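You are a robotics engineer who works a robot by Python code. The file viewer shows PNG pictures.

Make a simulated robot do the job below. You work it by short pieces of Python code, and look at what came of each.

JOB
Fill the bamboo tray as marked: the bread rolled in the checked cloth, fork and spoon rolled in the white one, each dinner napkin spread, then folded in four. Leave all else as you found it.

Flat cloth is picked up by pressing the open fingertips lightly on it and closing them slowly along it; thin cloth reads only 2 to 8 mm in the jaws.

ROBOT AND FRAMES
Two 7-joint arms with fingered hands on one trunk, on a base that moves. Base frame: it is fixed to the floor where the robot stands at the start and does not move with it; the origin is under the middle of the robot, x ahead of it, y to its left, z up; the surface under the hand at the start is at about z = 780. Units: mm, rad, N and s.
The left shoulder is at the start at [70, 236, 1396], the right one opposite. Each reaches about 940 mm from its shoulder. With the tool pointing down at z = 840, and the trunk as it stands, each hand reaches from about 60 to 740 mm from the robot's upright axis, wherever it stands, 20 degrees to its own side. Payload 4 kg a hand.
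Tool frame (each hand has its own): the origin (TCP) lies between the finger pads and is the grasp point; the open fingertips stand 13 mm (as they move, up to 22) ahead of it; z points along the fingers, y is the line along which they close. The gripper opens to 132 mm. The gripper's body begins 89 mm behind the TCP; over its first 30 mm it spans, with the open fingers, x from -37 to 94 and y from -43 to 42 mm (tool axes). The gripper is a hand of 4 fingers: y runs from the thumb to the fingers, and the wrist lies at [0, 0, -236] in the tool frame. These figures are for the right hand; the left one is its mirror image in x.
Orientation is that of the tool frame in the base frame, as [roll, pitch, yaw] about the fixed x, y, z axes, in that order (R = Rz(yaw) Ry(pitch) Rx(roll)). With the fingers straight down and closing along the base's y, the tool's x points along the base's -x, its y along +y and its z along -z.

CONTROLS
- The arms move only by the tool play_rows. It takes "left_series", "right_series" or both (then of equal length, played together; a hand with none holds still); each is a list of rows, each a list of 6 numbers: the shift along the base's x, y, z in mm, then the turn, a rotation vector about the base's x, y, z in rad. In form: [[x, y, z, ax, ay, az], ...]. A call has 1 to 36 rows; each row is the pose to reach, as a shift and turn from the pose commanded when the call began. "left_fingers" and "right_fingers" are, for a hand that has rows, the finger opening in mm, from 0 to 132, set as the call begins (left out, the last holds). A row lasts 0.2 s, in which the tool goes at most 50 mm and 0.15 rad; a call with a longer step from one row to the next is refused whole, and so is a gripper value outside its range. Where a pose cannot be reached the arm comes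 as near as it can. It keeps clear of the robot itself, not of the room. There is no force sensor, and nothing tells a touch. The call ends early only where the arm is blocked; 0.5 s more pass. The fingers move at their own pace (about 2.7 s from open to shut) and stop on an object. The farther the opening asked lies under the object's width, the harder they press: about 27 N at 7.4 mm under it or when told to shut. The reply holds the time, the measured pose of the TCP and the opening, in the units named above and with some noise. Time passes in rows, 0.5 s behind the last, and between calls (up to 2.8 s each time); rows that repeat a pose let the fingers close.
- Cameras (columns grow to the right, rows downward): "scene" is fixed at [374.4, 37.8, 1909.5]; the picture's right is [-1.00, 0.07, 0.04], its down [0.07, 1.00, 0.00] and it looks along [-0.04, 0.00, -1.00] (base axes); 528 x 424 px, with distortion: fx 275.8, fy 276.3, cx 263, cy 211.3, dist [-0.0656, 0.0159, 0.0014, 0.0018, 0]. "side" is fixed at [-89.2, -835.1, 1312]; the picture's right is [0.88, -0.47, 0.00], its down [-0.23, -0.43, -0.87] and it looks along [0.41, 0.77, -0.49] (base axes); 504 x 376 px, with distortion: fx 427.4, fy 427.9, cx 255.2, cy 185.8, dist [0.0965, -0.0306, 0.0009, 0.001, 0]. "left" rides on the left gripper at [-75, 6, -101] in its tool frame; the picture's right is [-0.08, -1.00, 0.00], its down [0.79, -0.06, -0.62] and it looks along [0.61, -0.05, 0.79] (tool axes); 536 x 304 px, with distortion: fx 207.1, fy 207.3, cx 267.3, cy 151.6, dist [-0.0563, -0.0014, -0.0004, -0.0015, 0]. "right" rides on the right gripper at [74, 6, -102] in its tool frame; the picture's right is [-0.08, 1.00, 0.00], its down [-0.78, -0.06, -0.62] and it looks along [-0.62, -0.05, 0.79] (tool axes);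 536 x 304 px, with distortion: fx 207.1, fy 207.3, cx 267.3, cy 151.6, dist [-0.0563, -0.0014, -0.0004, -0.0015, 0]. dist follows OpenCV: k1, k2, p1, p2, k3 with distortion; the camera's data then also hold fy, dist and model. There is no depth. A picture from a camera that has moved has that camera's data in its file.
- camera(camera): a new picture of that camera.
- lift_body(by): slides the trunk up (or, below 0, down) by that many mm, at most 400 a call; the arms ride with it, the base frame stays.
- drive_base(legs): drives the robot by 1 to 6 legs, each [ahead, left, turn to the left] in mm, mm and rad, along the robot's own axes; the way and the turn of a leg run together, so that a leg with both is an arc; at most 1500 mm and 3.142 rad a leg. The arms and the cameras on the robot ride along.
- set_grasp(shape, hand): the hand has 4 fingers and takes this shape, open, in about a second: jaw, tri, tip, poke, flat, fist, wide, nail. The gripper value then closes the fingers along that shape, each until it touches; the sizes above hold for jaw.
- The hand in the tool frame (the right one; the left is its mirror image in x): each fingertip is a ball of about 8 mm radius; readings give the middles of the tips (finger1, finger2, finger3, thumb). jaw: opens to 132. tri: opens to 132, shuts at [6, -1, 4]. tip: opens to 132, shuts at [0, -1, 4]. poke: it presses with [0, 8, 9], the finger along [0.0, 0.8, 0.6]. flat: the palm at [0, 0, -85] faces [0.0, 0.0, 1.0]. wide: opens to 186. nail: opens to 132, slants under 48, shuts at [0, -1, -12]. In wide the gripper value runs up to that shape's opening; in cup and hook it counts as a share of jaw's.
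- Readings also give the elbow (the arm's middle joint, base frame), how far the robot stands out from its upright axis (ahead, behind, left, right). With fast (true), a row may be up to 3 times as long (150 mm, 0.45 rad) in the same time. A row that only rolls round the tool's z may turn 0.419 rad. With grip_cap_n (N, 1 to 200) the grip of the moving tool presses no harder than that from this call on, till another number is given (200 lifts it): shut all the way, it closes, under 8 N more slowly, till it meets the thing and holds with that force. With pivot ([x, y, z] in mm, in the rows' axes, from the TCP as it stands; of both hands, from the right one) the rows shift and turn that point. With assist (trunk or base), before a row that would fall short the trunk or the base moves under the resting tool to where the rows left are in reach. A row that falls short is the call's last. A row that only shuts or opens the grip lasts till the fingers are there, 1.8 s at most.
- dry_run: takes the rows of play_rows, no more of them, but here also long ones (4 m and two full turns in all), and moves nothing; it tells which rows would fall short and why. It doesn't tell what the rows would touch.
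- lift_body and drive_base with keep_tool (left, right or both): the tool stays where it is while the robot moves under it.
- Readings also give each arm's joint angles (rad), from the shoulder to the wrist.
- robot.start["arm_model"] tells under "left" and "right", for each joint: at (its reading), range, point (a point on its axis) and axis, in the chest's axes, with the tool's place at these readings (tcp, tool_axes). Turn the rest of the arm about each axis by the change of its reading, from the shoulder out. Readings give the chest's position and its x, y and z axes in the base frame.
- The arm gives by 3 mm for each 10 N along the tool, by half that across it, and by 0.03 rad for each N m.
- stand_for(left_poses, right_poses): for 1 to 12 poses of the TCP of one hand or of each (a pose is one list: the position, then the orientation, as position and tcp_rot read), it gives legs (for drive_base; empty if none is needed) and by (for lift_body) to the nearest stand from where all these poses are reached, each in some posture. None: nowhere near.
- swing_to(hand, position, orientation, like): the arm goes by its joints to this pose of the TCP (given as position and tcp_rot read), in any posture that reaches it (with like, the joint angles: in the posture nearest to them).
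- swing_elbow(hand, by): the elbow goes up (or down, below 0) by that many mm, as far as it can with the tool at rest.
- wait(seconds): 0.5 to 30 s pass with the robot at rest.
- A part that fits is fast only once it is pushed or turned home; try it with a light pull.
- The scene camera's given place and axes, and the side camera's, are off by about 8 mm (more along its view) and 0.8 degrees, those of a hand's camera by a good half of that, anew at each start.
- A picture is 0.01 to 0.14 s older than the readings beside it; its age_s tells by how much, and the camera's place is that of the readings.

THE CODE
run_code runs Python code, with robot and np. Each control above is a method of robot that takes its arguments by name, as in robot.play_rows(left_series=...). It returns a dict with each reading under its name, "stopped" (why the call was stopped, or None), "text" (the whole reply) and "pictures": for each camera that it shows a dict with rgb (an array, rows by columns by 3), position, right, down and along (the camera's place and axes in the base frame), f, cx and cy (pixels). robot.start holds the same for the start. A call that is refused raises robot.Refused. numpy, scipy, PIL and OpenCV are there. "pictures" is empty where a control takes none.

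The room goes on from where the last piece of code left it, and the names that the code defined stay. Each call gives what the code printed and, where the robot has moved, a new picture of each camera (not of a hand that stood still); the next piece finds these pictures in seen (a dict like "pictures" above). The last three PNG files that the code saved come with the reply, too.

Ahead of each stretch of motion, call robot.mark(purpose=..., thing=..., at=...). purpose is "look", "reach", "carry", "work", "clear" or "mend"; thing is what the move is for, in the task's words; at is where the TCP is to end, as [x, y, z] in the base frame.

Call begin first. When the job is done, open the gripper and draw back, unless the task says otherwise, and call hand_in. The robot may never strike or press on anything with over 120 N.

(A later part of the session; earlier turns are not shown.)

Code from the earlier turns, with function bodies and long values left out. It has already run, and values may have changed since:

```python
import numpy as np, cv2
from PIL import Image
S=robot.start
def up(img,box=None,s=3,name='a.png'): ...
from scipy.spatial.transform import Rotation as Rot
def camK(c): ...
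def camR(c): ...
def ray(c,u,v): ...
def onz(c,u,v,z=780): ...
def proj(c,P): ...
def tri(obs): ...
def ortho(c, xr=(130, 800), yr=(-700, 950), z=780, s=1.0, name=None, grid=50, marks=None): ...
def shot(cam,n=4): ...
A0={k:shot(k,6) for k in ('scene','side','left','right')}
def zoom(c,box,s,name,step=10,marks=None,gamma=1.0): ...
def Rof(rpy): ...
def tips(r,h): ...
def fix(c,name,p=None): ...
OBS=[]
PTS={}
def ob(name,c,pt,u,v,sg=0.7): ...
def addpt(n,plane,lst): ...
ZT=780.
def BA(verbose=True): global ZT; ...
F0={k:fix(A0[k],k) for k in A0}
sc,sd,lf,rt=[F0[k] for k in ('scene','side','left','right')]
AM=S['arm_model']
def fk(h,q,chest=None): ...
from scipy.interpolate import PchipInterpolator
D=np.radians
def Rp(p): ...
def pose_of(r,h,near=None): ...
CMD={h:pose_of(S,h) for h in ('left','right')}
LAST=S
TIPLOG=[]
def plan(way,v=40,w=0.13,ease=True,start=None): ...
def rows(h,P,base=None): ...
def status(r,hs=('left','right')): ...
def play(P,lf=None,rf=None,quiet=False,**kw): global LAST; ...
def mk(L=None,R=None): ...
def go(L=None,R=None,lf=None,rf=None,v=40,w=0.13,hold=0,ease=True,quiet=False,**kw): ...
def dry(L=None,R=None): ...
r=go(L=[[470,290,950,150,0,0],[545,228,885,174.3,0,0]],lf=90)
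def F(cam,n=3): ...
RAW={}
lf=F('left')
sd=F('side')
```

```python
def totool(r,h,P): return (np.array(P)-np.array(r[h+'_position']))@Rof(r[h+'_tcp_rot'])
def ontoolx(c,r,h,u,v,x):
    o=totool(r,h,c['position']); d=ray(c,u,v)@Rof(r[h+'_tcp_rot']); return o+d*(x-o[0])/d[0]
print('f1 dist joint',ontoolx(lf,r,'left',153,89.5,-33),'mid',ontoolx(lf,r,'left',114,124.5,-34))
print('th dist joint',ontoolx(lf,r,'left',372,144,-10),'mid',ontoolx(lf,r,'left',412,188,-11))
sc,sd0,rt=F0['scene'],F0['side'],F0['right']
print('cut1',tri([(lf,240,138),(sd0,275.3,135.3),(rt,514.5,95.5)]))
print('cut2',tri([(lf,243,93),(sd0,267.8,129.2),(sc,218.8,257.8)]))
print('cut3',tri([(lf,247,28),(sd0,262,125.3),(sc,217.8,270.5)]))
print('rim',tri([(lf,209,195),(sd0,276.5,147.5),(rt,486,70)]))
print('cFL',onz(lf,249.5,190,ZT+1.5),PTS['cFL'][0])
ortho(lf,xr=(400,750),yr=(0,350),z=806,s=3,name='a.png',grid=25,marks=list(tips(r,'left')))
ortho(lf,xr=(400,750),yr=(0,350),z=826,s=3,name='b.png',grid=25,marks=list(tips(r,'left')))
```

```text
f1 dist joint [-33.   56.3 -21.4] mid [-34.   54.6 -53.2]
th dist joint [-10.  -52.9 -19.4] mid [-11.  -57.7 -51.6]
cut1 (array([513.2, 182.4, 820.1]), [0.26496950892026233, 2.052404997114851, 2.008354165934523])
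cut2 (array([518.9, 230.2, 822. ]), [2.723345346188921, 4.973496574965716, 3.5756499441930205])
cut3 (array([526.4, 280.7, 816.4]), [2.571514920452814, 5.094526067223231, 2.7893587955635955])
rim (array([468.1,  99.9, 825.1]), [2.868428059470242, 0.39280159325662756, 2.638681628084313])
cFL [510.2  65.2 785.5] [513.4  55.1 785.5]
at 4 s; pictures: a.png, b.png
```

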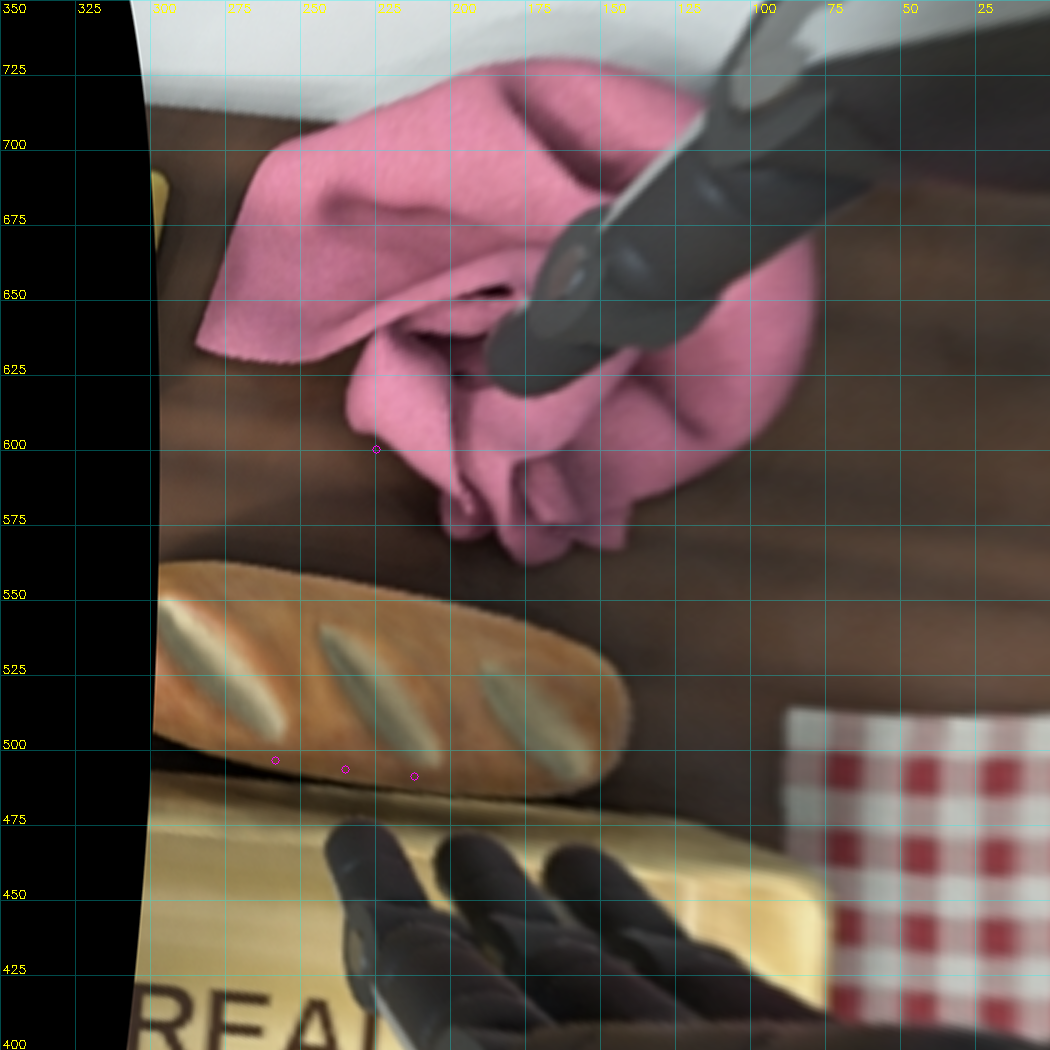

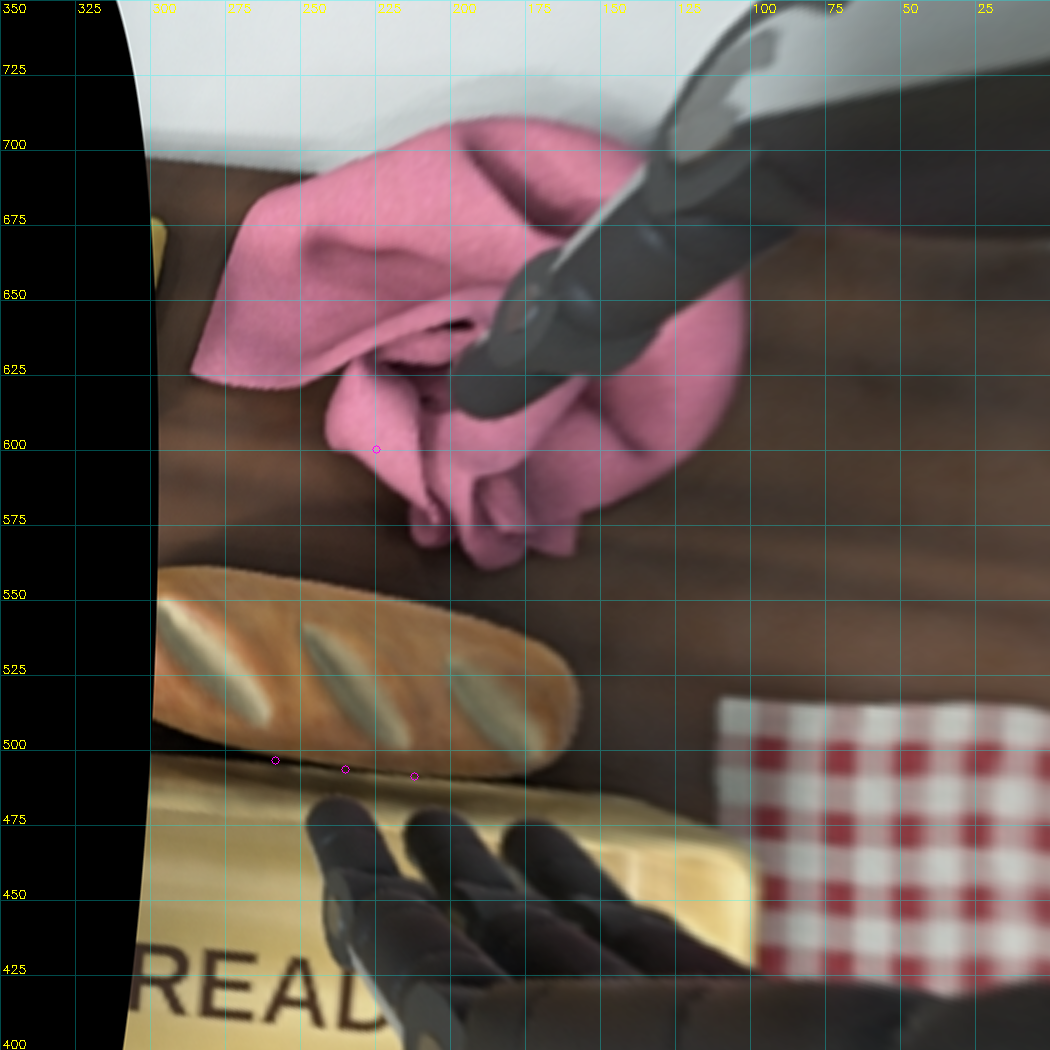

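```python
c=RAW['left']; Tl=tips(r,'left')
ob('left',c,'cFL',249.5,190)
addpt('rimFR','free',[('scene',A0['scene'],230,223.5),('side',A0['side'],276.5,147.5),('right',A0['right'],486,70),('left',c,208,194.5)])
addpt('pinkc','free',[('scene',A0['scene'],190.3,271.7),('left',c,383.3,17.7)])
addpt('T3','free',[('scene',A0['scene'],272.8,225.8),('left',A0['left'],475,83),('left',c,86,181)])
for i,(u,v) in enumerate([(183.5,91),(189,124.7),(194,152.5),(351.5,137.5)]): ob('left',c,Tl[i],u,v,1.5)
ZPRIOR=[780,3]
BA()
for n in PTS: print(n,np.round(PTS[n][0],1))
lf=fix(c,'left'); F0={k:fix(A0[k],k) for k in A0}
print([onz(lf,u,v,825) for u,v in [(192,0),(196,60),(207,150)]])
print([onz(lf,u,v,803) for u,v in [(213,5),(209.5,60),(212,110),(291,10),(286,70),(278,120),(244,161)]])
```

```text
scene cNL [-0.6 -2. ]
side cNL [1.2 1.2]
left cNL [-5.8  0.1]
side T2 [-1.1 -0.1]
scene ptip [1.  0.3]
side ptip [-1.1  0.3]
right ptip [-0.5  1.3]
left [ 319.  518. 1006.] [-0.2  2.3]
left cFL [0.4 1. ]
scene rimFR [-0.1  1.4]
right rimFR [ 0.2 -1. ]
left rimFR [1.2 0.5]
scene T3 [ 0.9 -1.2]
left [600. 225. 880.] [ 0.3 -2.2]
ZT 782.678130500127
scene [ 0.2  1.5 -8.8] [-0.5 -0.1 -1. ]
side [ 3.1 -4.4  7. ] [-0.2 -0.4 -0.1]
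left [-1.8  6.1 -5. ] [-0.1 -0.3 -0.2]
right [0.3 4.2 6.8] [-0.2  0.   0. ]
cFL [513.2  59.8 783.6]
cNL [152.9  82.7 785.1]
cNR [ 130.4 -183.4  784.2]
cFR [ 491.3 -216.2  784.2]
wFL [ 375.1 -357.3  784.1]
wNL [ 125.6 -333.6  784.2]
tFR [ 670.7 -643.2  782.7]
T [318.2 436.4 813.7]
T2 [175.3 448.7 813.5]
gtip [ 606.7 -323.7  786.2]
ptip [699.1 300.  787. ]
rimFR [467.4  99.5 824.5]
pinkc [645.8 285.2 787.7]
T3 [292.7 109.4 807.9]
[array([494. , 300.4, 825. ]), array([488.4, 260.8, 825. ]), array([479.5, 171.6, 825. ])]
[array([503. , 296.2, 803. ]), array([493. , 255.1, 803. ]), array([486.5, 206.2, 803. ]), array([563.5, 291.3, 803. ]), array([560.9, 244.8, 803. ]), array([554.1, 193.2, 803. ]), array([513.1, 137. , 803. ])]
at 4 s; pictures: none, as the robot has not moved
```

```python
OBS[:]=[o for o in OBS if not(o[0]=='left' and isinstance(o[2],str) and o[2]=='cNL')]
BA()
lf=fix(c,'left'); F0={k:fix(A0[k],k) for k in A0}
rim=[onz(lf,u,v,825) for u,v in [(192,0),(196,60),(207,150)]]; print(rim)
print([onz(lf,u,v,803) for u,v in [(213,5),(209.5,60),(212,110),(291,10),(286,70),(278,120),(244,161)]])
print([onz(F0['scene'],u,v,825) for u,v in [(228.3,250),(228.1,262),(228,275)]])
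```

```text
scene ptip [1.  0.3]
side ptip [-1.2  0.2]
right ptip [-0.5  1.2]
left [ 319.  518. 1006.] [0.2 2.1]
scene rimFR [-0.1  1.2]
right rimFR [ 0.1 -0.9]
scene T3 [ 0.3 -1.5]
ZT 780.361380521841
scene [ 0.7  2.4 -8.8] [-0.5 -0.1 -0.8]
side [ 0.1 -5.8  2. ] [-0.3 -0.3 -0. ]
left [-2.9  6.1 -5.5] [-0.1  0.1 -0.5]
right [0.6 4.2 7.1] [-0.1 -0.1  0.1]
[array([493.6, 300.4, 825. ]), array([488.2, 260.8, 825. ]), array([480.1, 171.6, 825. ])]
[array([502.7, 296.3, 803. ]), array([493. , 255.1, 803. ]), array([486.8, 206.2, 803. ]), array([563.3, 291.8, 803. ]), array([561. , 245.2, 803. ]), array([554.6, 193.5, 803. ]), array([514. , 137.1, 803. ])]
[array([480.3, 198.9, 825. ]), array([484. , 246.4, 825. ]), array([487.7, 298.2, 825. ])]
at 4 s; pictures: none, as the robot has not moved
```

```python
robot.mark(purpose='reach',thing='bread',at=[560,242,806])
r=go(L=[[548.5,243,845,174.3,0,0],[549,243,827,174.3,0,0],[571,241,823,174.3,0,0],[561,242,806,174.3,0,0]],v=[25,12,9,10])
lf=F('left'); sd=F('side')
zoom(lf,(0,0,536,304),2,'a.png',step=20,marks=proj(lf,tips(r,'left')))
zoom(sd,(200,20,380,170),5,'b.png',marks=proj(sd,tips(r,'left')))
```

```text
left at [560.7 241.5 806.7 174.2   0.2  -0.1] err [-0.3 -0.5  0.7 -0.1  0.2 -0.1] w 89.7 q [1.16, 0.53, -1.77, 1.14, -1.06, -0.16, -1.06] elb [ 356.  386. 1264.]
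   tips [[-23.4, 52.8, 4.4], [0.1, 53.4, 5.2], [23.8, 52.1, 5.1], [-0.3, -53.8, 4.8]]
at 6 s; pictures: scene, left, side, a.png, b.png
```

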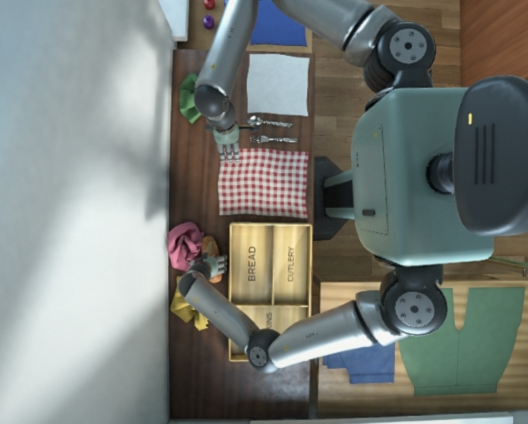

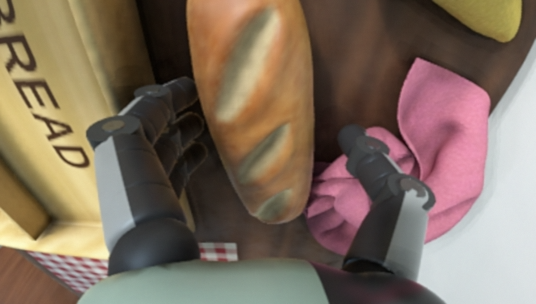

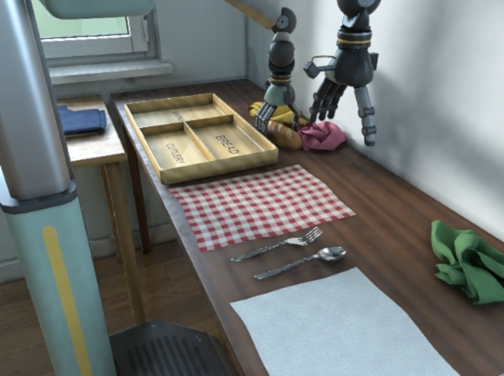

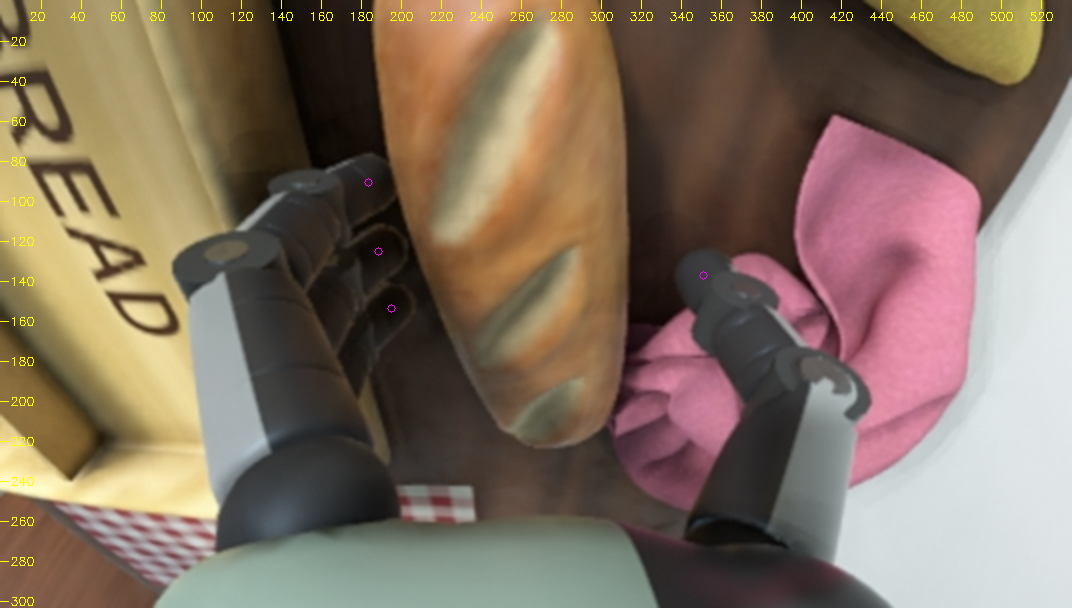

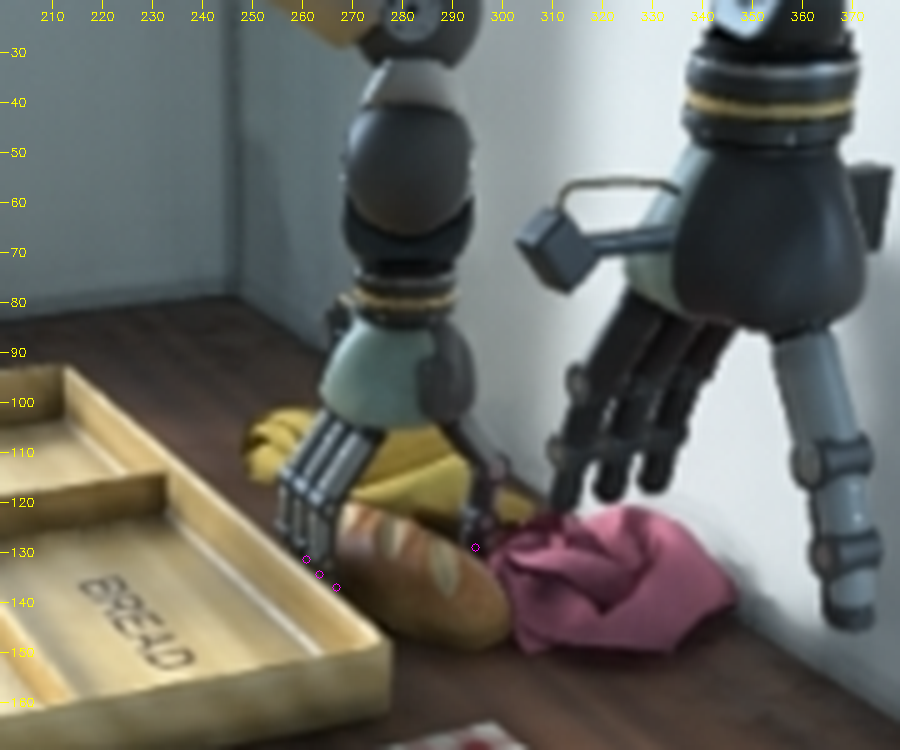

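```python
robot.mark(purpose='reach',thing='bread',at=[559,242,806])
r=go(L=[[559,242,805,174.3,0,0]],lf=40,hold=4,grip_cap_n=12)
print(r['text'])
lf=F('left')
zoom(lf,(0,0,536,304),2,'a.png',step=20,marks=proj(lf,tips(r,'left')))
```

```text
left at [557.5 241.7 807.3 174.2   0.2  -0.1] err [-1.5 -0.3  2.3 -0.1  0.2 -0.1] w 52.0 q [1.16, 0.53, -1.77, 1.15, -1.05, -0.17, -1.06] elb [ 354.  385. 1264.]
   tips [[-23.8, 31.9, 5.3], [0.4, 31.3, 4.3], [23.1, 28.9, 5.8], [-0.8, -39.3, 4.7]]
clock: 8.8
left_position: [557.5, 241.7, 807.3]
left_tcp_rot: [-3.14, 0.003, -1.672]
left_width: 52.0
left_shape: jaw
left_fingertips: [[-23.8, 31.9, 5.3], [0.4, 31.3, 4.3], [23.1, 28.9, 5.8], [-0.8, -39.3, 4.7]]
left_joint angles: [1.161, 0.532, -1.766, 1.152, -1.054, -0.166, -1.058]
left_elbow: [354.4, 385.0, 1264.4]
right_position: [443.2, -201.5, 995.6]
right_tcp_rot: [-3.141, -0.002, 3.14]
right_width: 131.8
right_shape: jaw
right_fingertips: [[22.8, 74.6, 5.5], [-0.5, 74.0, 5.2], [-22.5, 73.6, 4.8], [-0.2, -75.2, 3.4]]
right_joint angles: [1.433, 0.785, -1.674, 2.025, -1.433, -0.176, 1.232]
right_elbow: [336.5, -458.4, 1352.7]
left joints allow a turn about the tool's z of: [2.269, -6.283]
trunk travel left (down, up): [-875.0, 65.0]
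robot x, y, heading: [-1.1, 3.2, -0.001]
stands out: [633.0, 288.0, 462.0, 528.0]
chest position: [6.0, -1.5, 1395.3]
chest axes: [[1.0, 0.0, -0.0039], [0.0, 1.0, 0.0], [0.0039, 0.0, 1.0]]
at 9 s; pictures: scene, left, side, a.png
```

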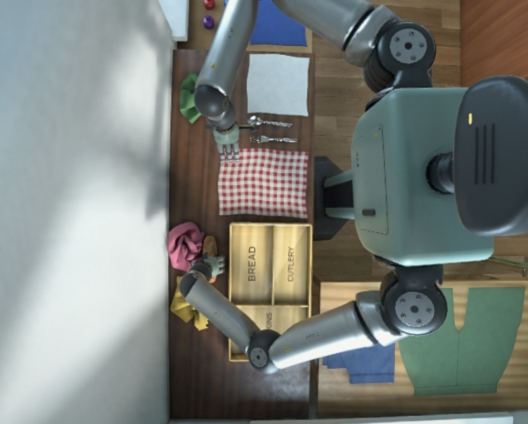

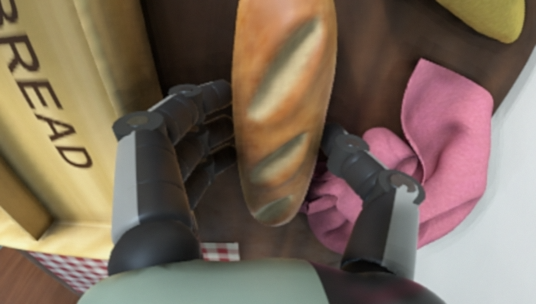

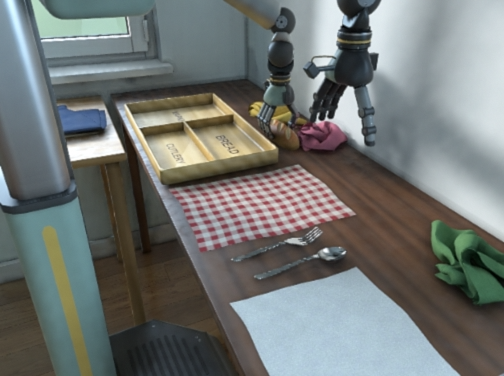

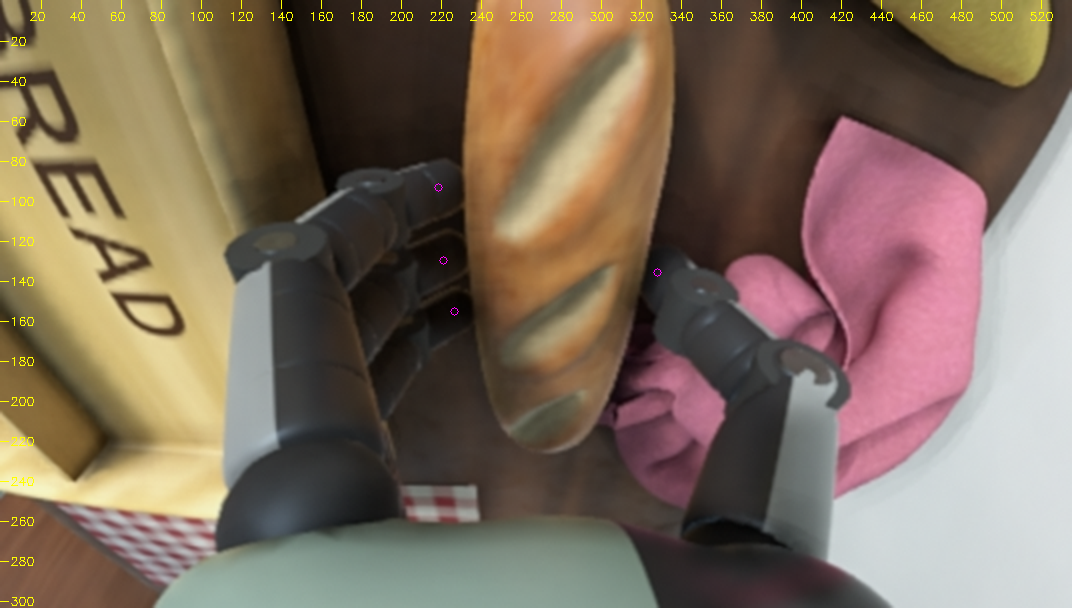

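```python
sd1=F('side',6); sc1=F('scene',6)
a=zoom(sd,(240,95,320,165),9,None); b=zoom(sd1,(240,95,320,165),9,None)
Image.fromarray(np.hstack([a,b])).save('a.png')
zoom(sc1,(170,215,250,300),10,'b.png')
```

```text
at 9 s; pictures: a.png, b.png
```

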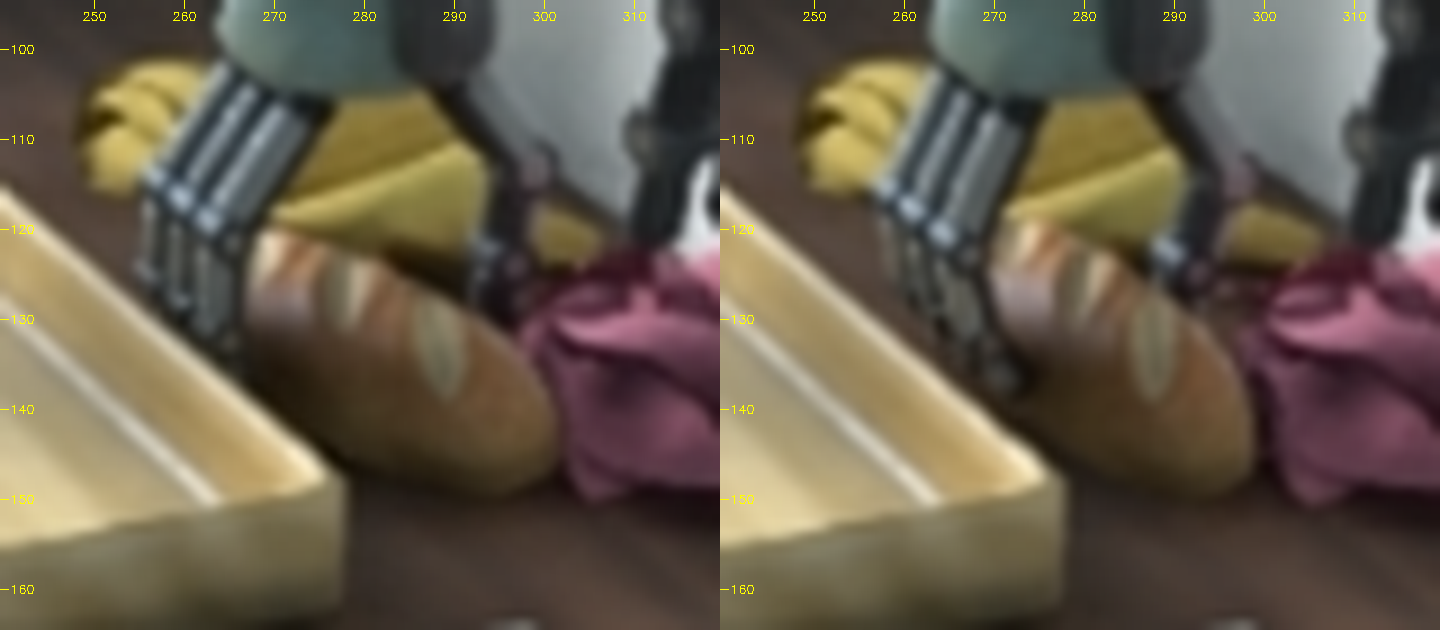

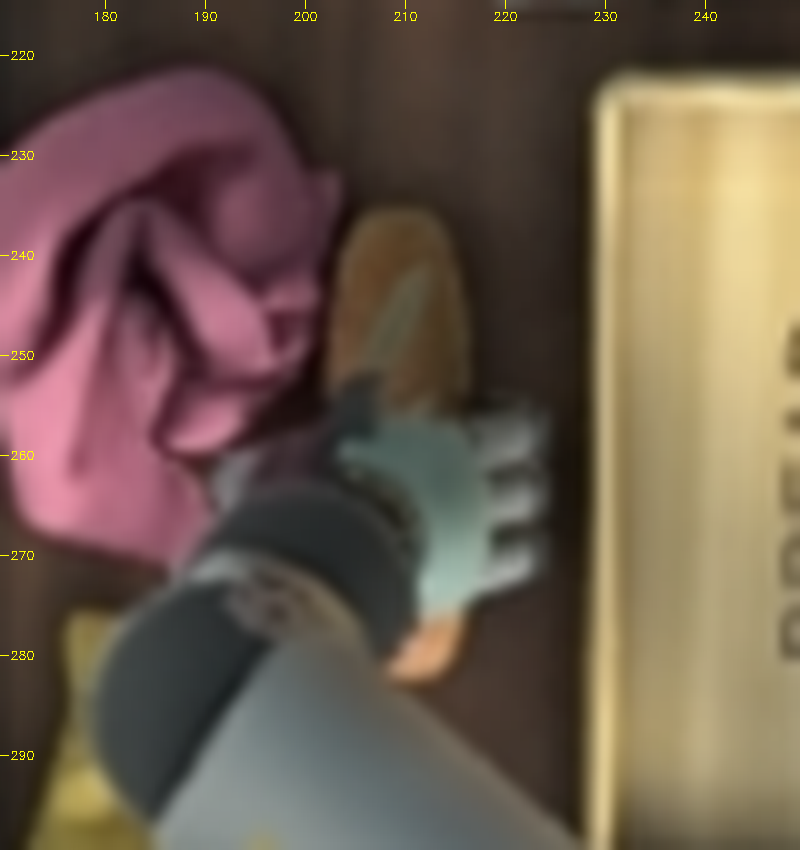

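```python
robot.mark(purpose='carry',thing='bread',at=[296,-54,809])
R0=CMD['right'].copy()
r=go(L=[[556,238,860,174.3,0,0],[470,120,900,175,0,0],[310,-40,870,175.5,0,0],[296,-54,835,175.5,0,0]],
     R=[[420,-230,990,100,0,0],[310,-250,960,135,0,0],[200,-225,925,170,0,0],[185,-215,915,175.5,0,0]],v=[22,38,38,22],rf=46,grip_cap_n=5)
lf=F('left'); sd=F('side'); rt=F('right')
ortho(lf,xr=(100,550),yr=(-250,120),z=782,s=2.5,name='a.png',grid=50,marks=list(tips(r,'left')))
ortho(rt,xr=(50,550),yr=(-330,120),z=782,s=2,name='b.png',grid=50,marks=list(tips(r,'right')))
```

```text
left at [329.8 -21.4 881.5 175.2  -0.1   0.4] err [33.8 32.6 46.5 -0.3 -0.1  0.4] w 51.3 q [1.29, 0.09, -1.95, 1.82, -1.24, -0.37, 0.07] elb [ 400.  237. 1288.]
   tips [[-23.2, 31.0, 4.6], [0.1, 30.4, 5.5], [22.4, 28.3, 5.2], [0.3, -39.2, 2.8]]
right at [ 223.6 -235.5  931.   161.8    0.2    0.3] err [ 38.6 -20.5  16.  -13.7   0.2   0.3] w 45.8 q [0.94, 1.03, -1.64, 2.51, -1.46, -0.68, 0.2] elb [ 234. -517. 1273.]
   tips [[23.2, 30.8, 4.8], [0.1, 31.0, 5.1], [-22.6, 31.9, 5.0], [-0.1, -33.1, 4.3]]
at 13 s; pictures: scene, right, left, side, a.png, b.png
```

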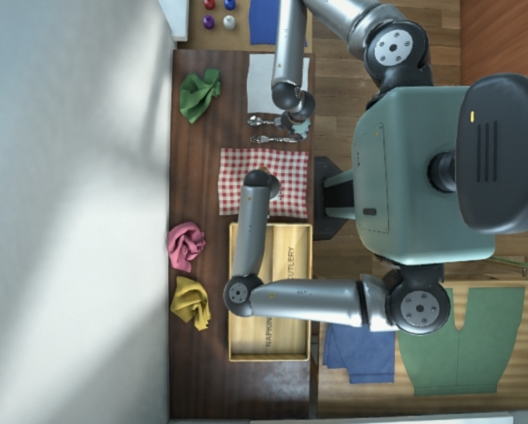

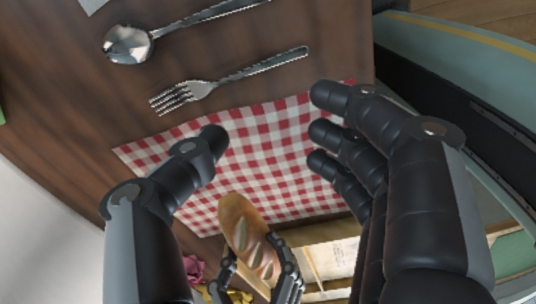

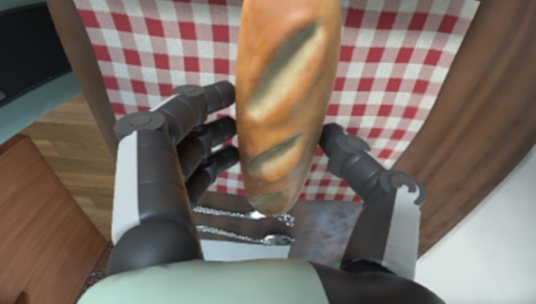

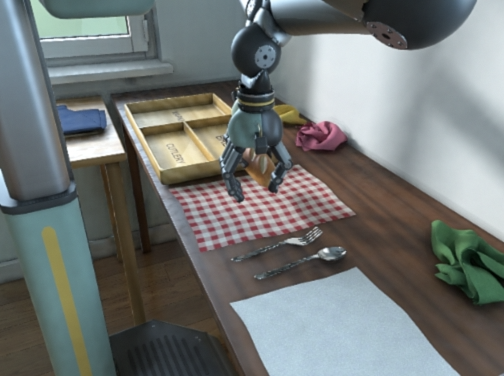

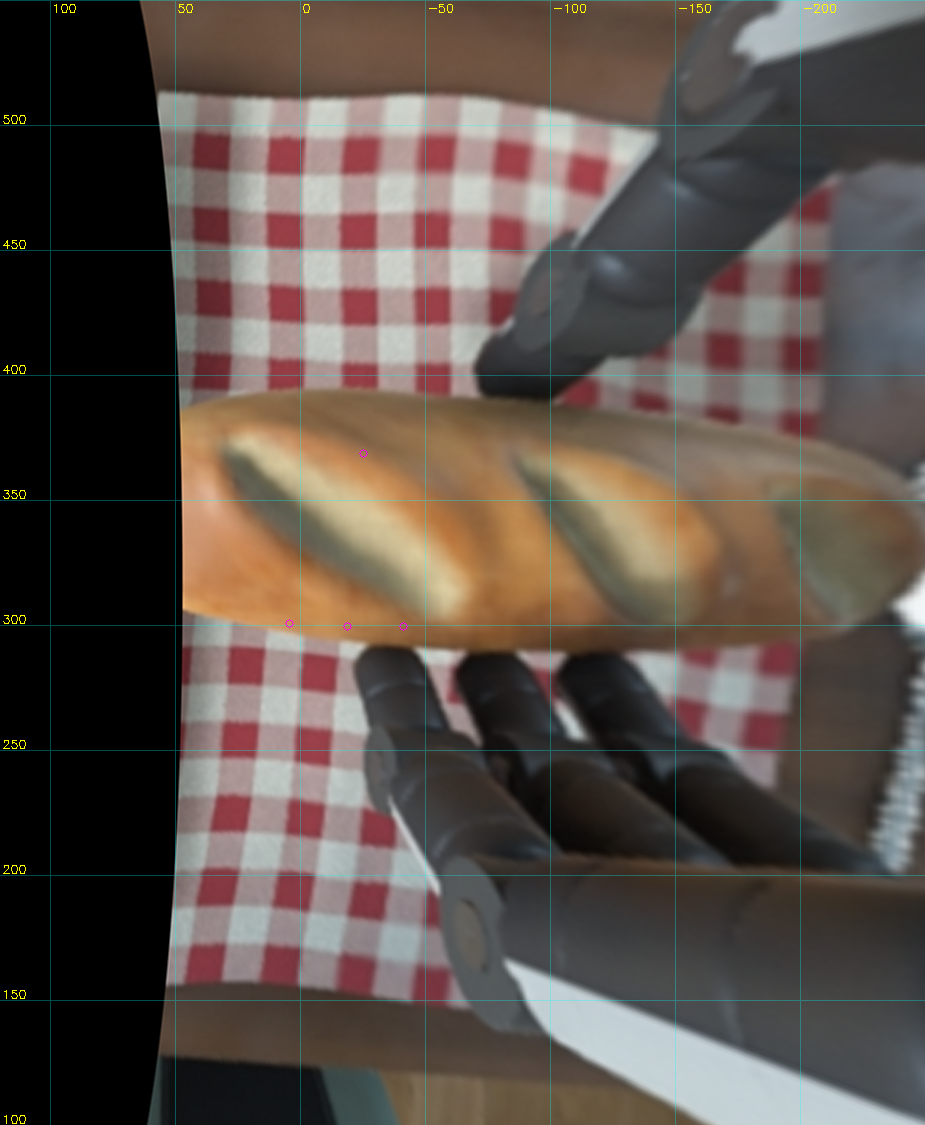

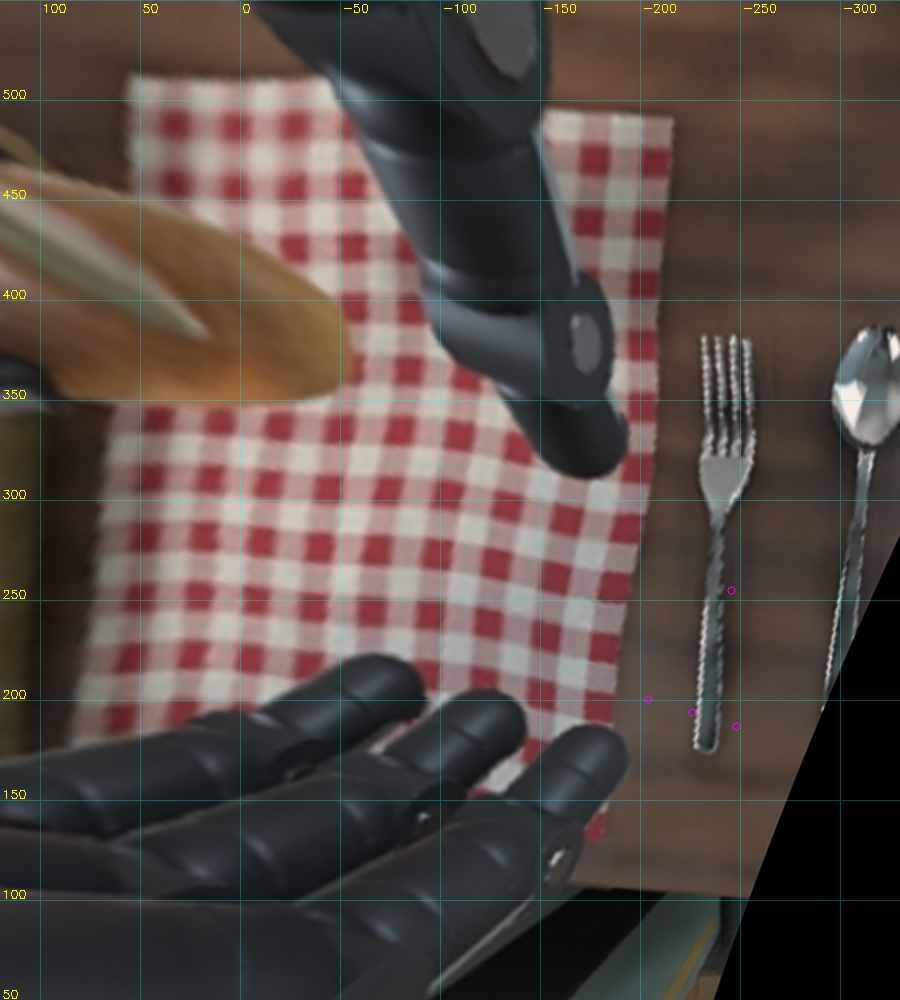

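```python
print(r['text']); print(r.keys())
def resync(r=None,hs=('left','right')):
    r=r or LAST
    for h in hs: CMD[h]=pose_of(r,h,CMD[h][3])
resync()
x=robot.dry_run(left_series=[[0,0,0,0,0,0]],right_series=[[0,0,0,0,0,0]]); print(x['text']); print(tips(r,'left'),tips(r,'right'))
print(x.keys())
```

```text
clock: 12.8
left_position: [329.8, -21.4, 881.5]
left_tcp_rot: [3.135, -0.002, -1.655]
left_width: 51.3
left_shape: jaw
left_fingertips: [[-23.2, 31.0, 4.6], [0.1, 30.4, 5.5], [22.4, 28.3, 5.2], [0.3, -39.2, 2.8]]
left_joint angles: [1.286, 0.089, -1.953, 1.82, -1.241, -0.372, 0.072]
left_elbow: [400.3, 236.7, 1288.0]
right_position: [223.6, -235.5, 931.0]
right_tcp_rot: [3.135, 0.002, -1.889]
right_width: 45.8
right_shape: jaw
right_fingertips: [[23.2, 30.8, 4.8], [0.1, 31.0, 5.1], [-22.6, 31.9, 5.0], [-0.1, -33.1, 4.3]]
right_joint angles: [0.939, 1.028, -1.641, 2.513, -1.461, -0.681, 0.204]
right_elbow: [233.5, -517.4, 1272.6]
right hand out of reach, approached as far as the arm can: row 13 (row 13: joint 4, 5 at its end (1 is at the shoulder); short by 9.0 mm and 0.052 rad)
left joints allow a turn about the tool's z of: [3.316, -2.967]
right joints allow a turn about the tool's z of: [2.793, -3.142]
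trunk travel left (down, up): [-875.0, 65.0]
robot x, y, heading: [-1.1, 3.2, -0.001]
stands out: [478.0, 288.0, 306.0, 586.0]
chest position: [3.7, -1.2, 1395.5]
chest axes: [[1.0, 0.0, -0.0029], [0.0, 1.0, 0.0013], [0.0029, -0.0013, 1.0]]
dict_keys(['stopped', 'text', 'clock', 'left_position', 'left_tcp_rot', 'left_width', 'left_shape', 'left_fingertips', 'left_joint angles', 'left_elbow', 'right_position', 'right_tcp_rot', 'right_width', 'right_shape', 'right_fingertips', 'right_joint angles', 'right_elbow', 'right hand out of reach, approached as far as the arm can', "left joints allow a turn about the tool's z of", "right joints allow a turn about the tool's z of", 'trunk travel left (down, up)', 'robot x, y, heading', 'stands out', 'chest position', 'chest axes', 'pictures'])
every row is in reach
left fingertips at the last pose, as now bent (base frame): [[302.0, 5.0, 877.0], [301.0, -18.0, 877.0], [302.0, -41.0, 877.0], [370.0, -24.0, 879.0]]
right fingertips at the last pose, as now bent (base frame): [[187.0, -247.0, 928.0], [194.0, -225.0, 928.0], [201.0, -203.0, 928.0], [255.0, -245.0, 929.0]]
[[300.8   4.3 877.1]
 [299.5 -19.  876.2]
 [299.7 -41.3 876.5]
 [368.8 -25.  878.4]] [[ 187.1 -247.9  926.4]
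 [ 194.1 -225.9  926.1]
 [ 200.3 -204.   926.3]
 [ 255.  -245.7  926.5]]
dict_keys(['stopped', 'text', 'every row is in reach', 'left fingertips at the last pose, as now bent (base frame)', 'right fingertips at the last pose, as now bent (base frame)', 'pictures'])
at 13 s; pictures: scene, side
```

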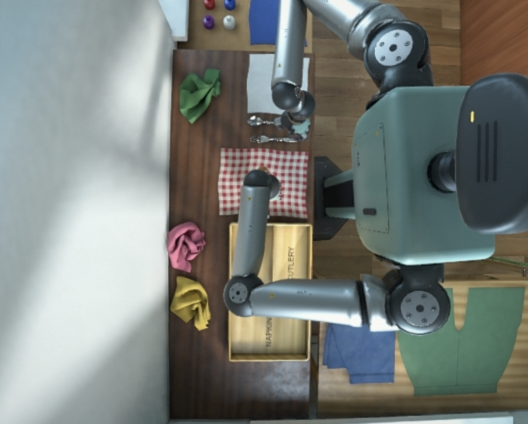

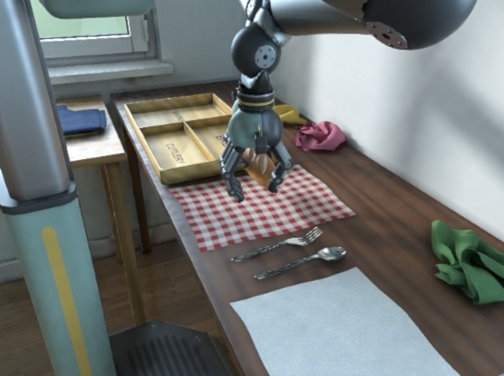

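```python
def check(P):
    N=len(next(iter(P.values()))); idx=np.unique(np.linspace(0,N-1,min(N,36)).round().astype(int))
    x=robot.dry_run(**{h+'_series':rows(h,P[h][idx]) for h in P})
    return ('every row is in reach' in x['text']),x['text']
def play(P,lf=None,rf=None,quiet=False,chk=True,**kw):
    global LAST
    if chk:
        ok,t=check(P)
        if not ok: print(t); raise RuntimeError('dry run: not in reach, nothing moved')
    N=len(next(iter(P.values()))); i=0
    while i<N:
        j=min(N,i+36); a={h+'_series':rows(h,P[h][i:j]) for h in P}
        if i==0:
            if lf is not None: a['left_fingers']=float(lf)
            if rf is not None: a['right_fingers']=float(rf)
        r=robot.play_rows(**a,**kw); LAST=r
        for h in P:
            CMD[h]=np.array(P[h][j-1],float); TIPLOG.append((h,r[h+'_shape'],r[h+'_width'],np.array(r[h+'_fingertips'])))
        if r['stopped'] or 'out of reach' in r['text']:
            print(r['text']); status(r,list(P)); resync(r,list(P)); raise RuntimeError('stopped')
        i=j
    if not quiet: status(r,list(P))
    return r
CMD['left'][:3]+=[1.2,0.7,0.5]; CMD['right'][:3]+=[0,0.7,1.5]
robot.mark(purpose='carry',thing='bread',at=[296,-54,809])
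r=go(L=[[299,-51,845,175.5,0,0],[296,-54,809,175.5,0,0]],R=[[205,-215,895,170,0,0],[185,-195,870,175.5,0,0]],v=[25,13])
lf=F('left'); sd=F('side'); rt=F('right')
zoom(sd,(150,110,370,270),5,'a.png')
zoom(rt,(0,0,536,304),2,'b.png',step=20,marks=proj(rt,tips(r,'right')))
```

```text
left at [296.2 -55.2 810.3 175.7   0.   -0.4] err [ 0.2 -1.2  1.3  0.2  0.  -0.4] w 51.8 q [1.14, -0.04, -2.05, 1.63, -1.14, -0.47, 0.03] elb [ 378.  191. 1239.]
   tips [[-23.6, 29.9, 4.9], [0.1, 30.4, 5.5], [22.4, 28.3, 5.2], [-0.9, -40.7, 3.4]]
right at [ 183.9 -191.6  870.2  175.5    0.1   -0. ] err [-1.1  3.4  0.2 -0.   0.1 -0. ] w 45.8 q [0.95, 0.8, -1.96, 2.38, -1.27, -0.9, 0.03] elb [ 276. -464. 1233.]
   tips [[23.2, 30.8, 4.8], [0.1, 31.0, 5.1], [-22.6, 31.9, 5.0], [-0.1, -33.1, 4.3]]
at 15 s; pictures: scene, right, left, side, a.png, b.png
```

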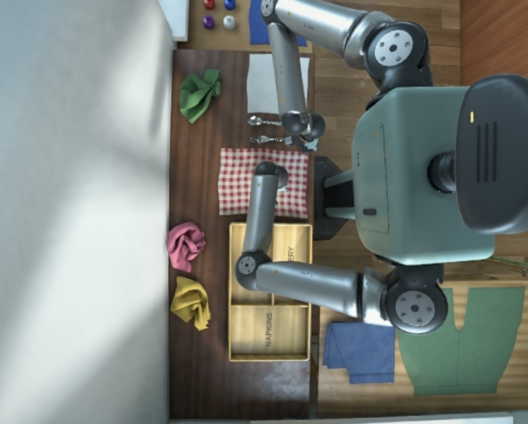

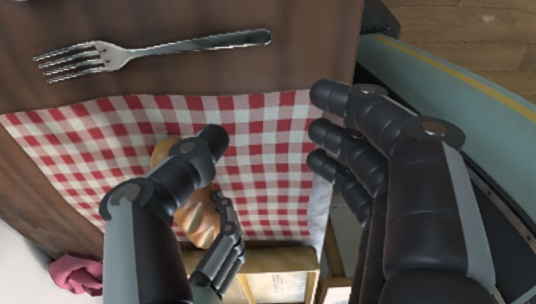

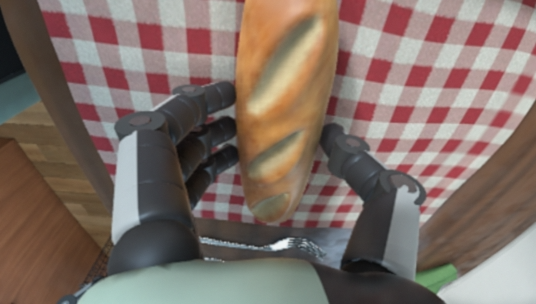

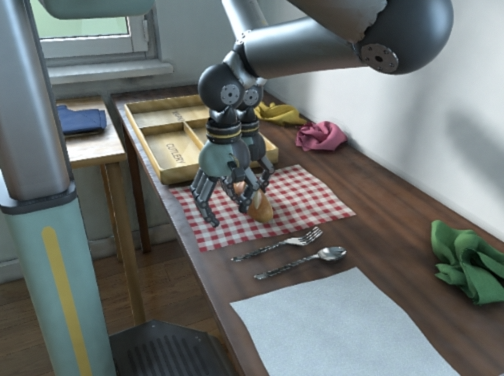

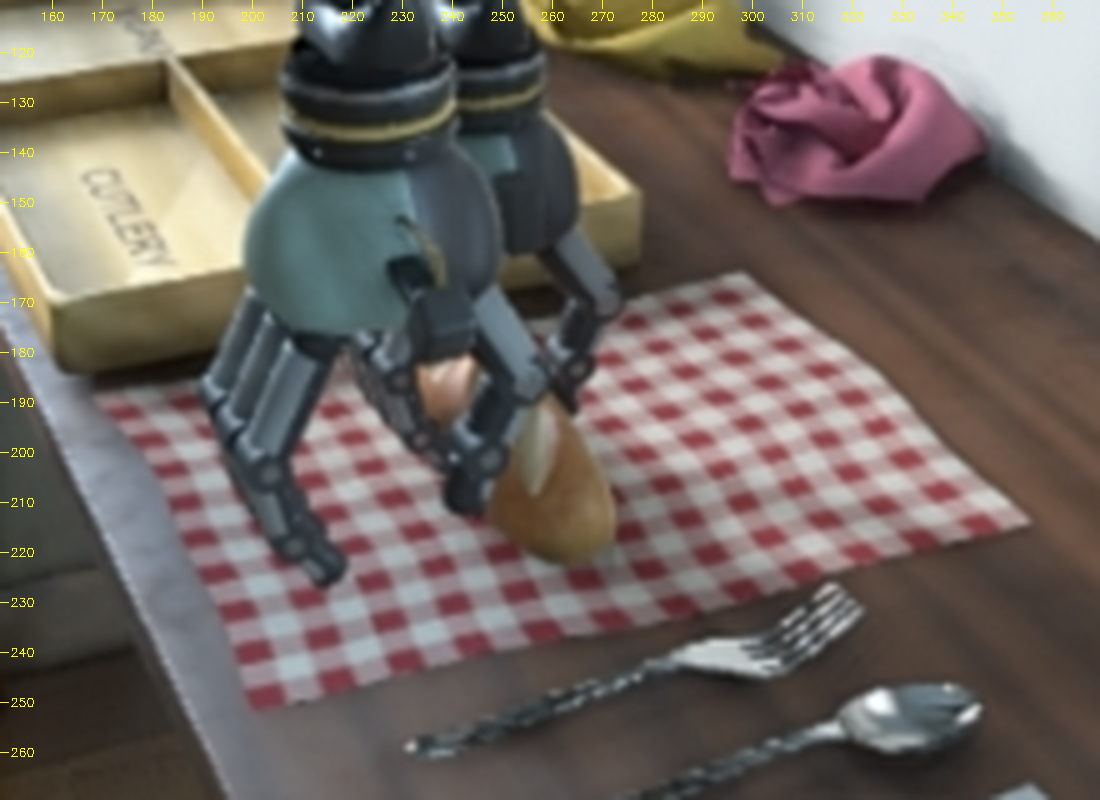

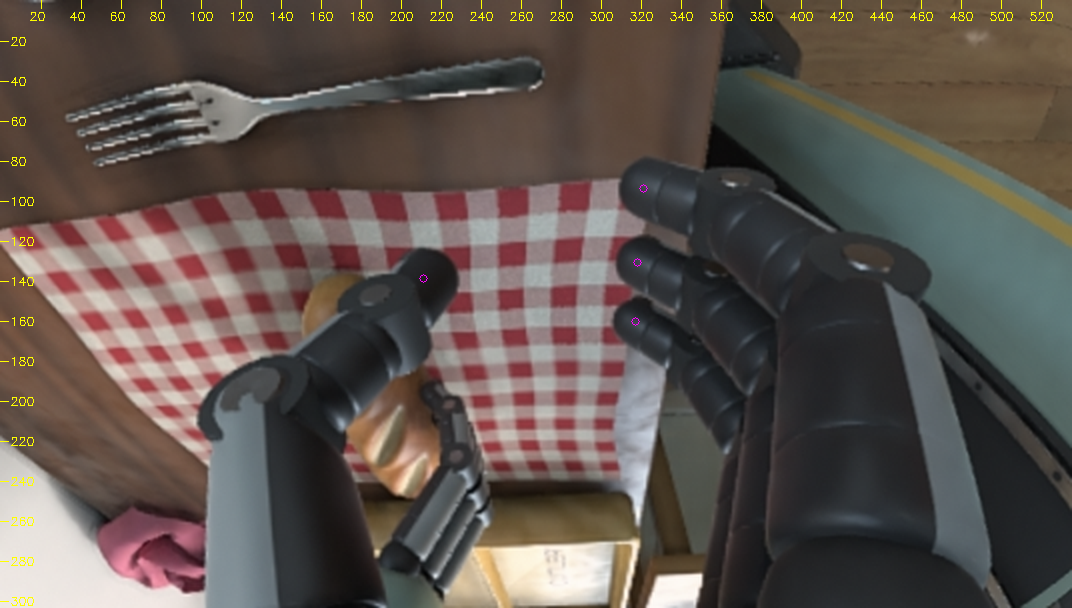

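```python
robot.mark(purpose='clear',thing='bread',at=[215,40,865])
P=plan(mk(L=[[296,-54,850,175.5,0,0],[265,-10,872,175.5,0,0],[205,45,860,175.5,0,0]]),v=[18,35,35])
P['left']=np.vstack([[CMD['left']]*3,P['left']])
r=play(P,lf=86)
lf=F('left'); sd=F('side'); rt=F('right'); sc=F('scene')
ortho(lf,xr=(100,550),yr=(-250,120),z=782,s=2.5,name='a.png',grid=50,marks=list(tips(r,'left')))
ortho(rt,xr=(100,550),yr=(-250,120),z=782,s=2.5,name='b.png',grid=50,marks=list(tips(r,'right')))
ortho(sc,xr=(100,550),yr=(-250,120),z=803,s=2.5,name='c.png',grid=50)
```

```text
left at [208.9  45.1 859.2 175.7   0.   -0.6] err [ 3.9  0.1 -0.8  0.2  0.  -0.6] w 85.6 q [1.21, 0.1, -2.17, 2.14, -1.22, -0.64, 0.38] elb [ 389.  247. 1256.]
   tips [[-23.0, 50.5, 5.8], [-0.4, 51.0, 5.4], [22.7, 50.2, 4.4], [-0.2, -53.1, 2.8]]
at 18 s; pictures: scene, left, side, a.png, b.png, c.png
```

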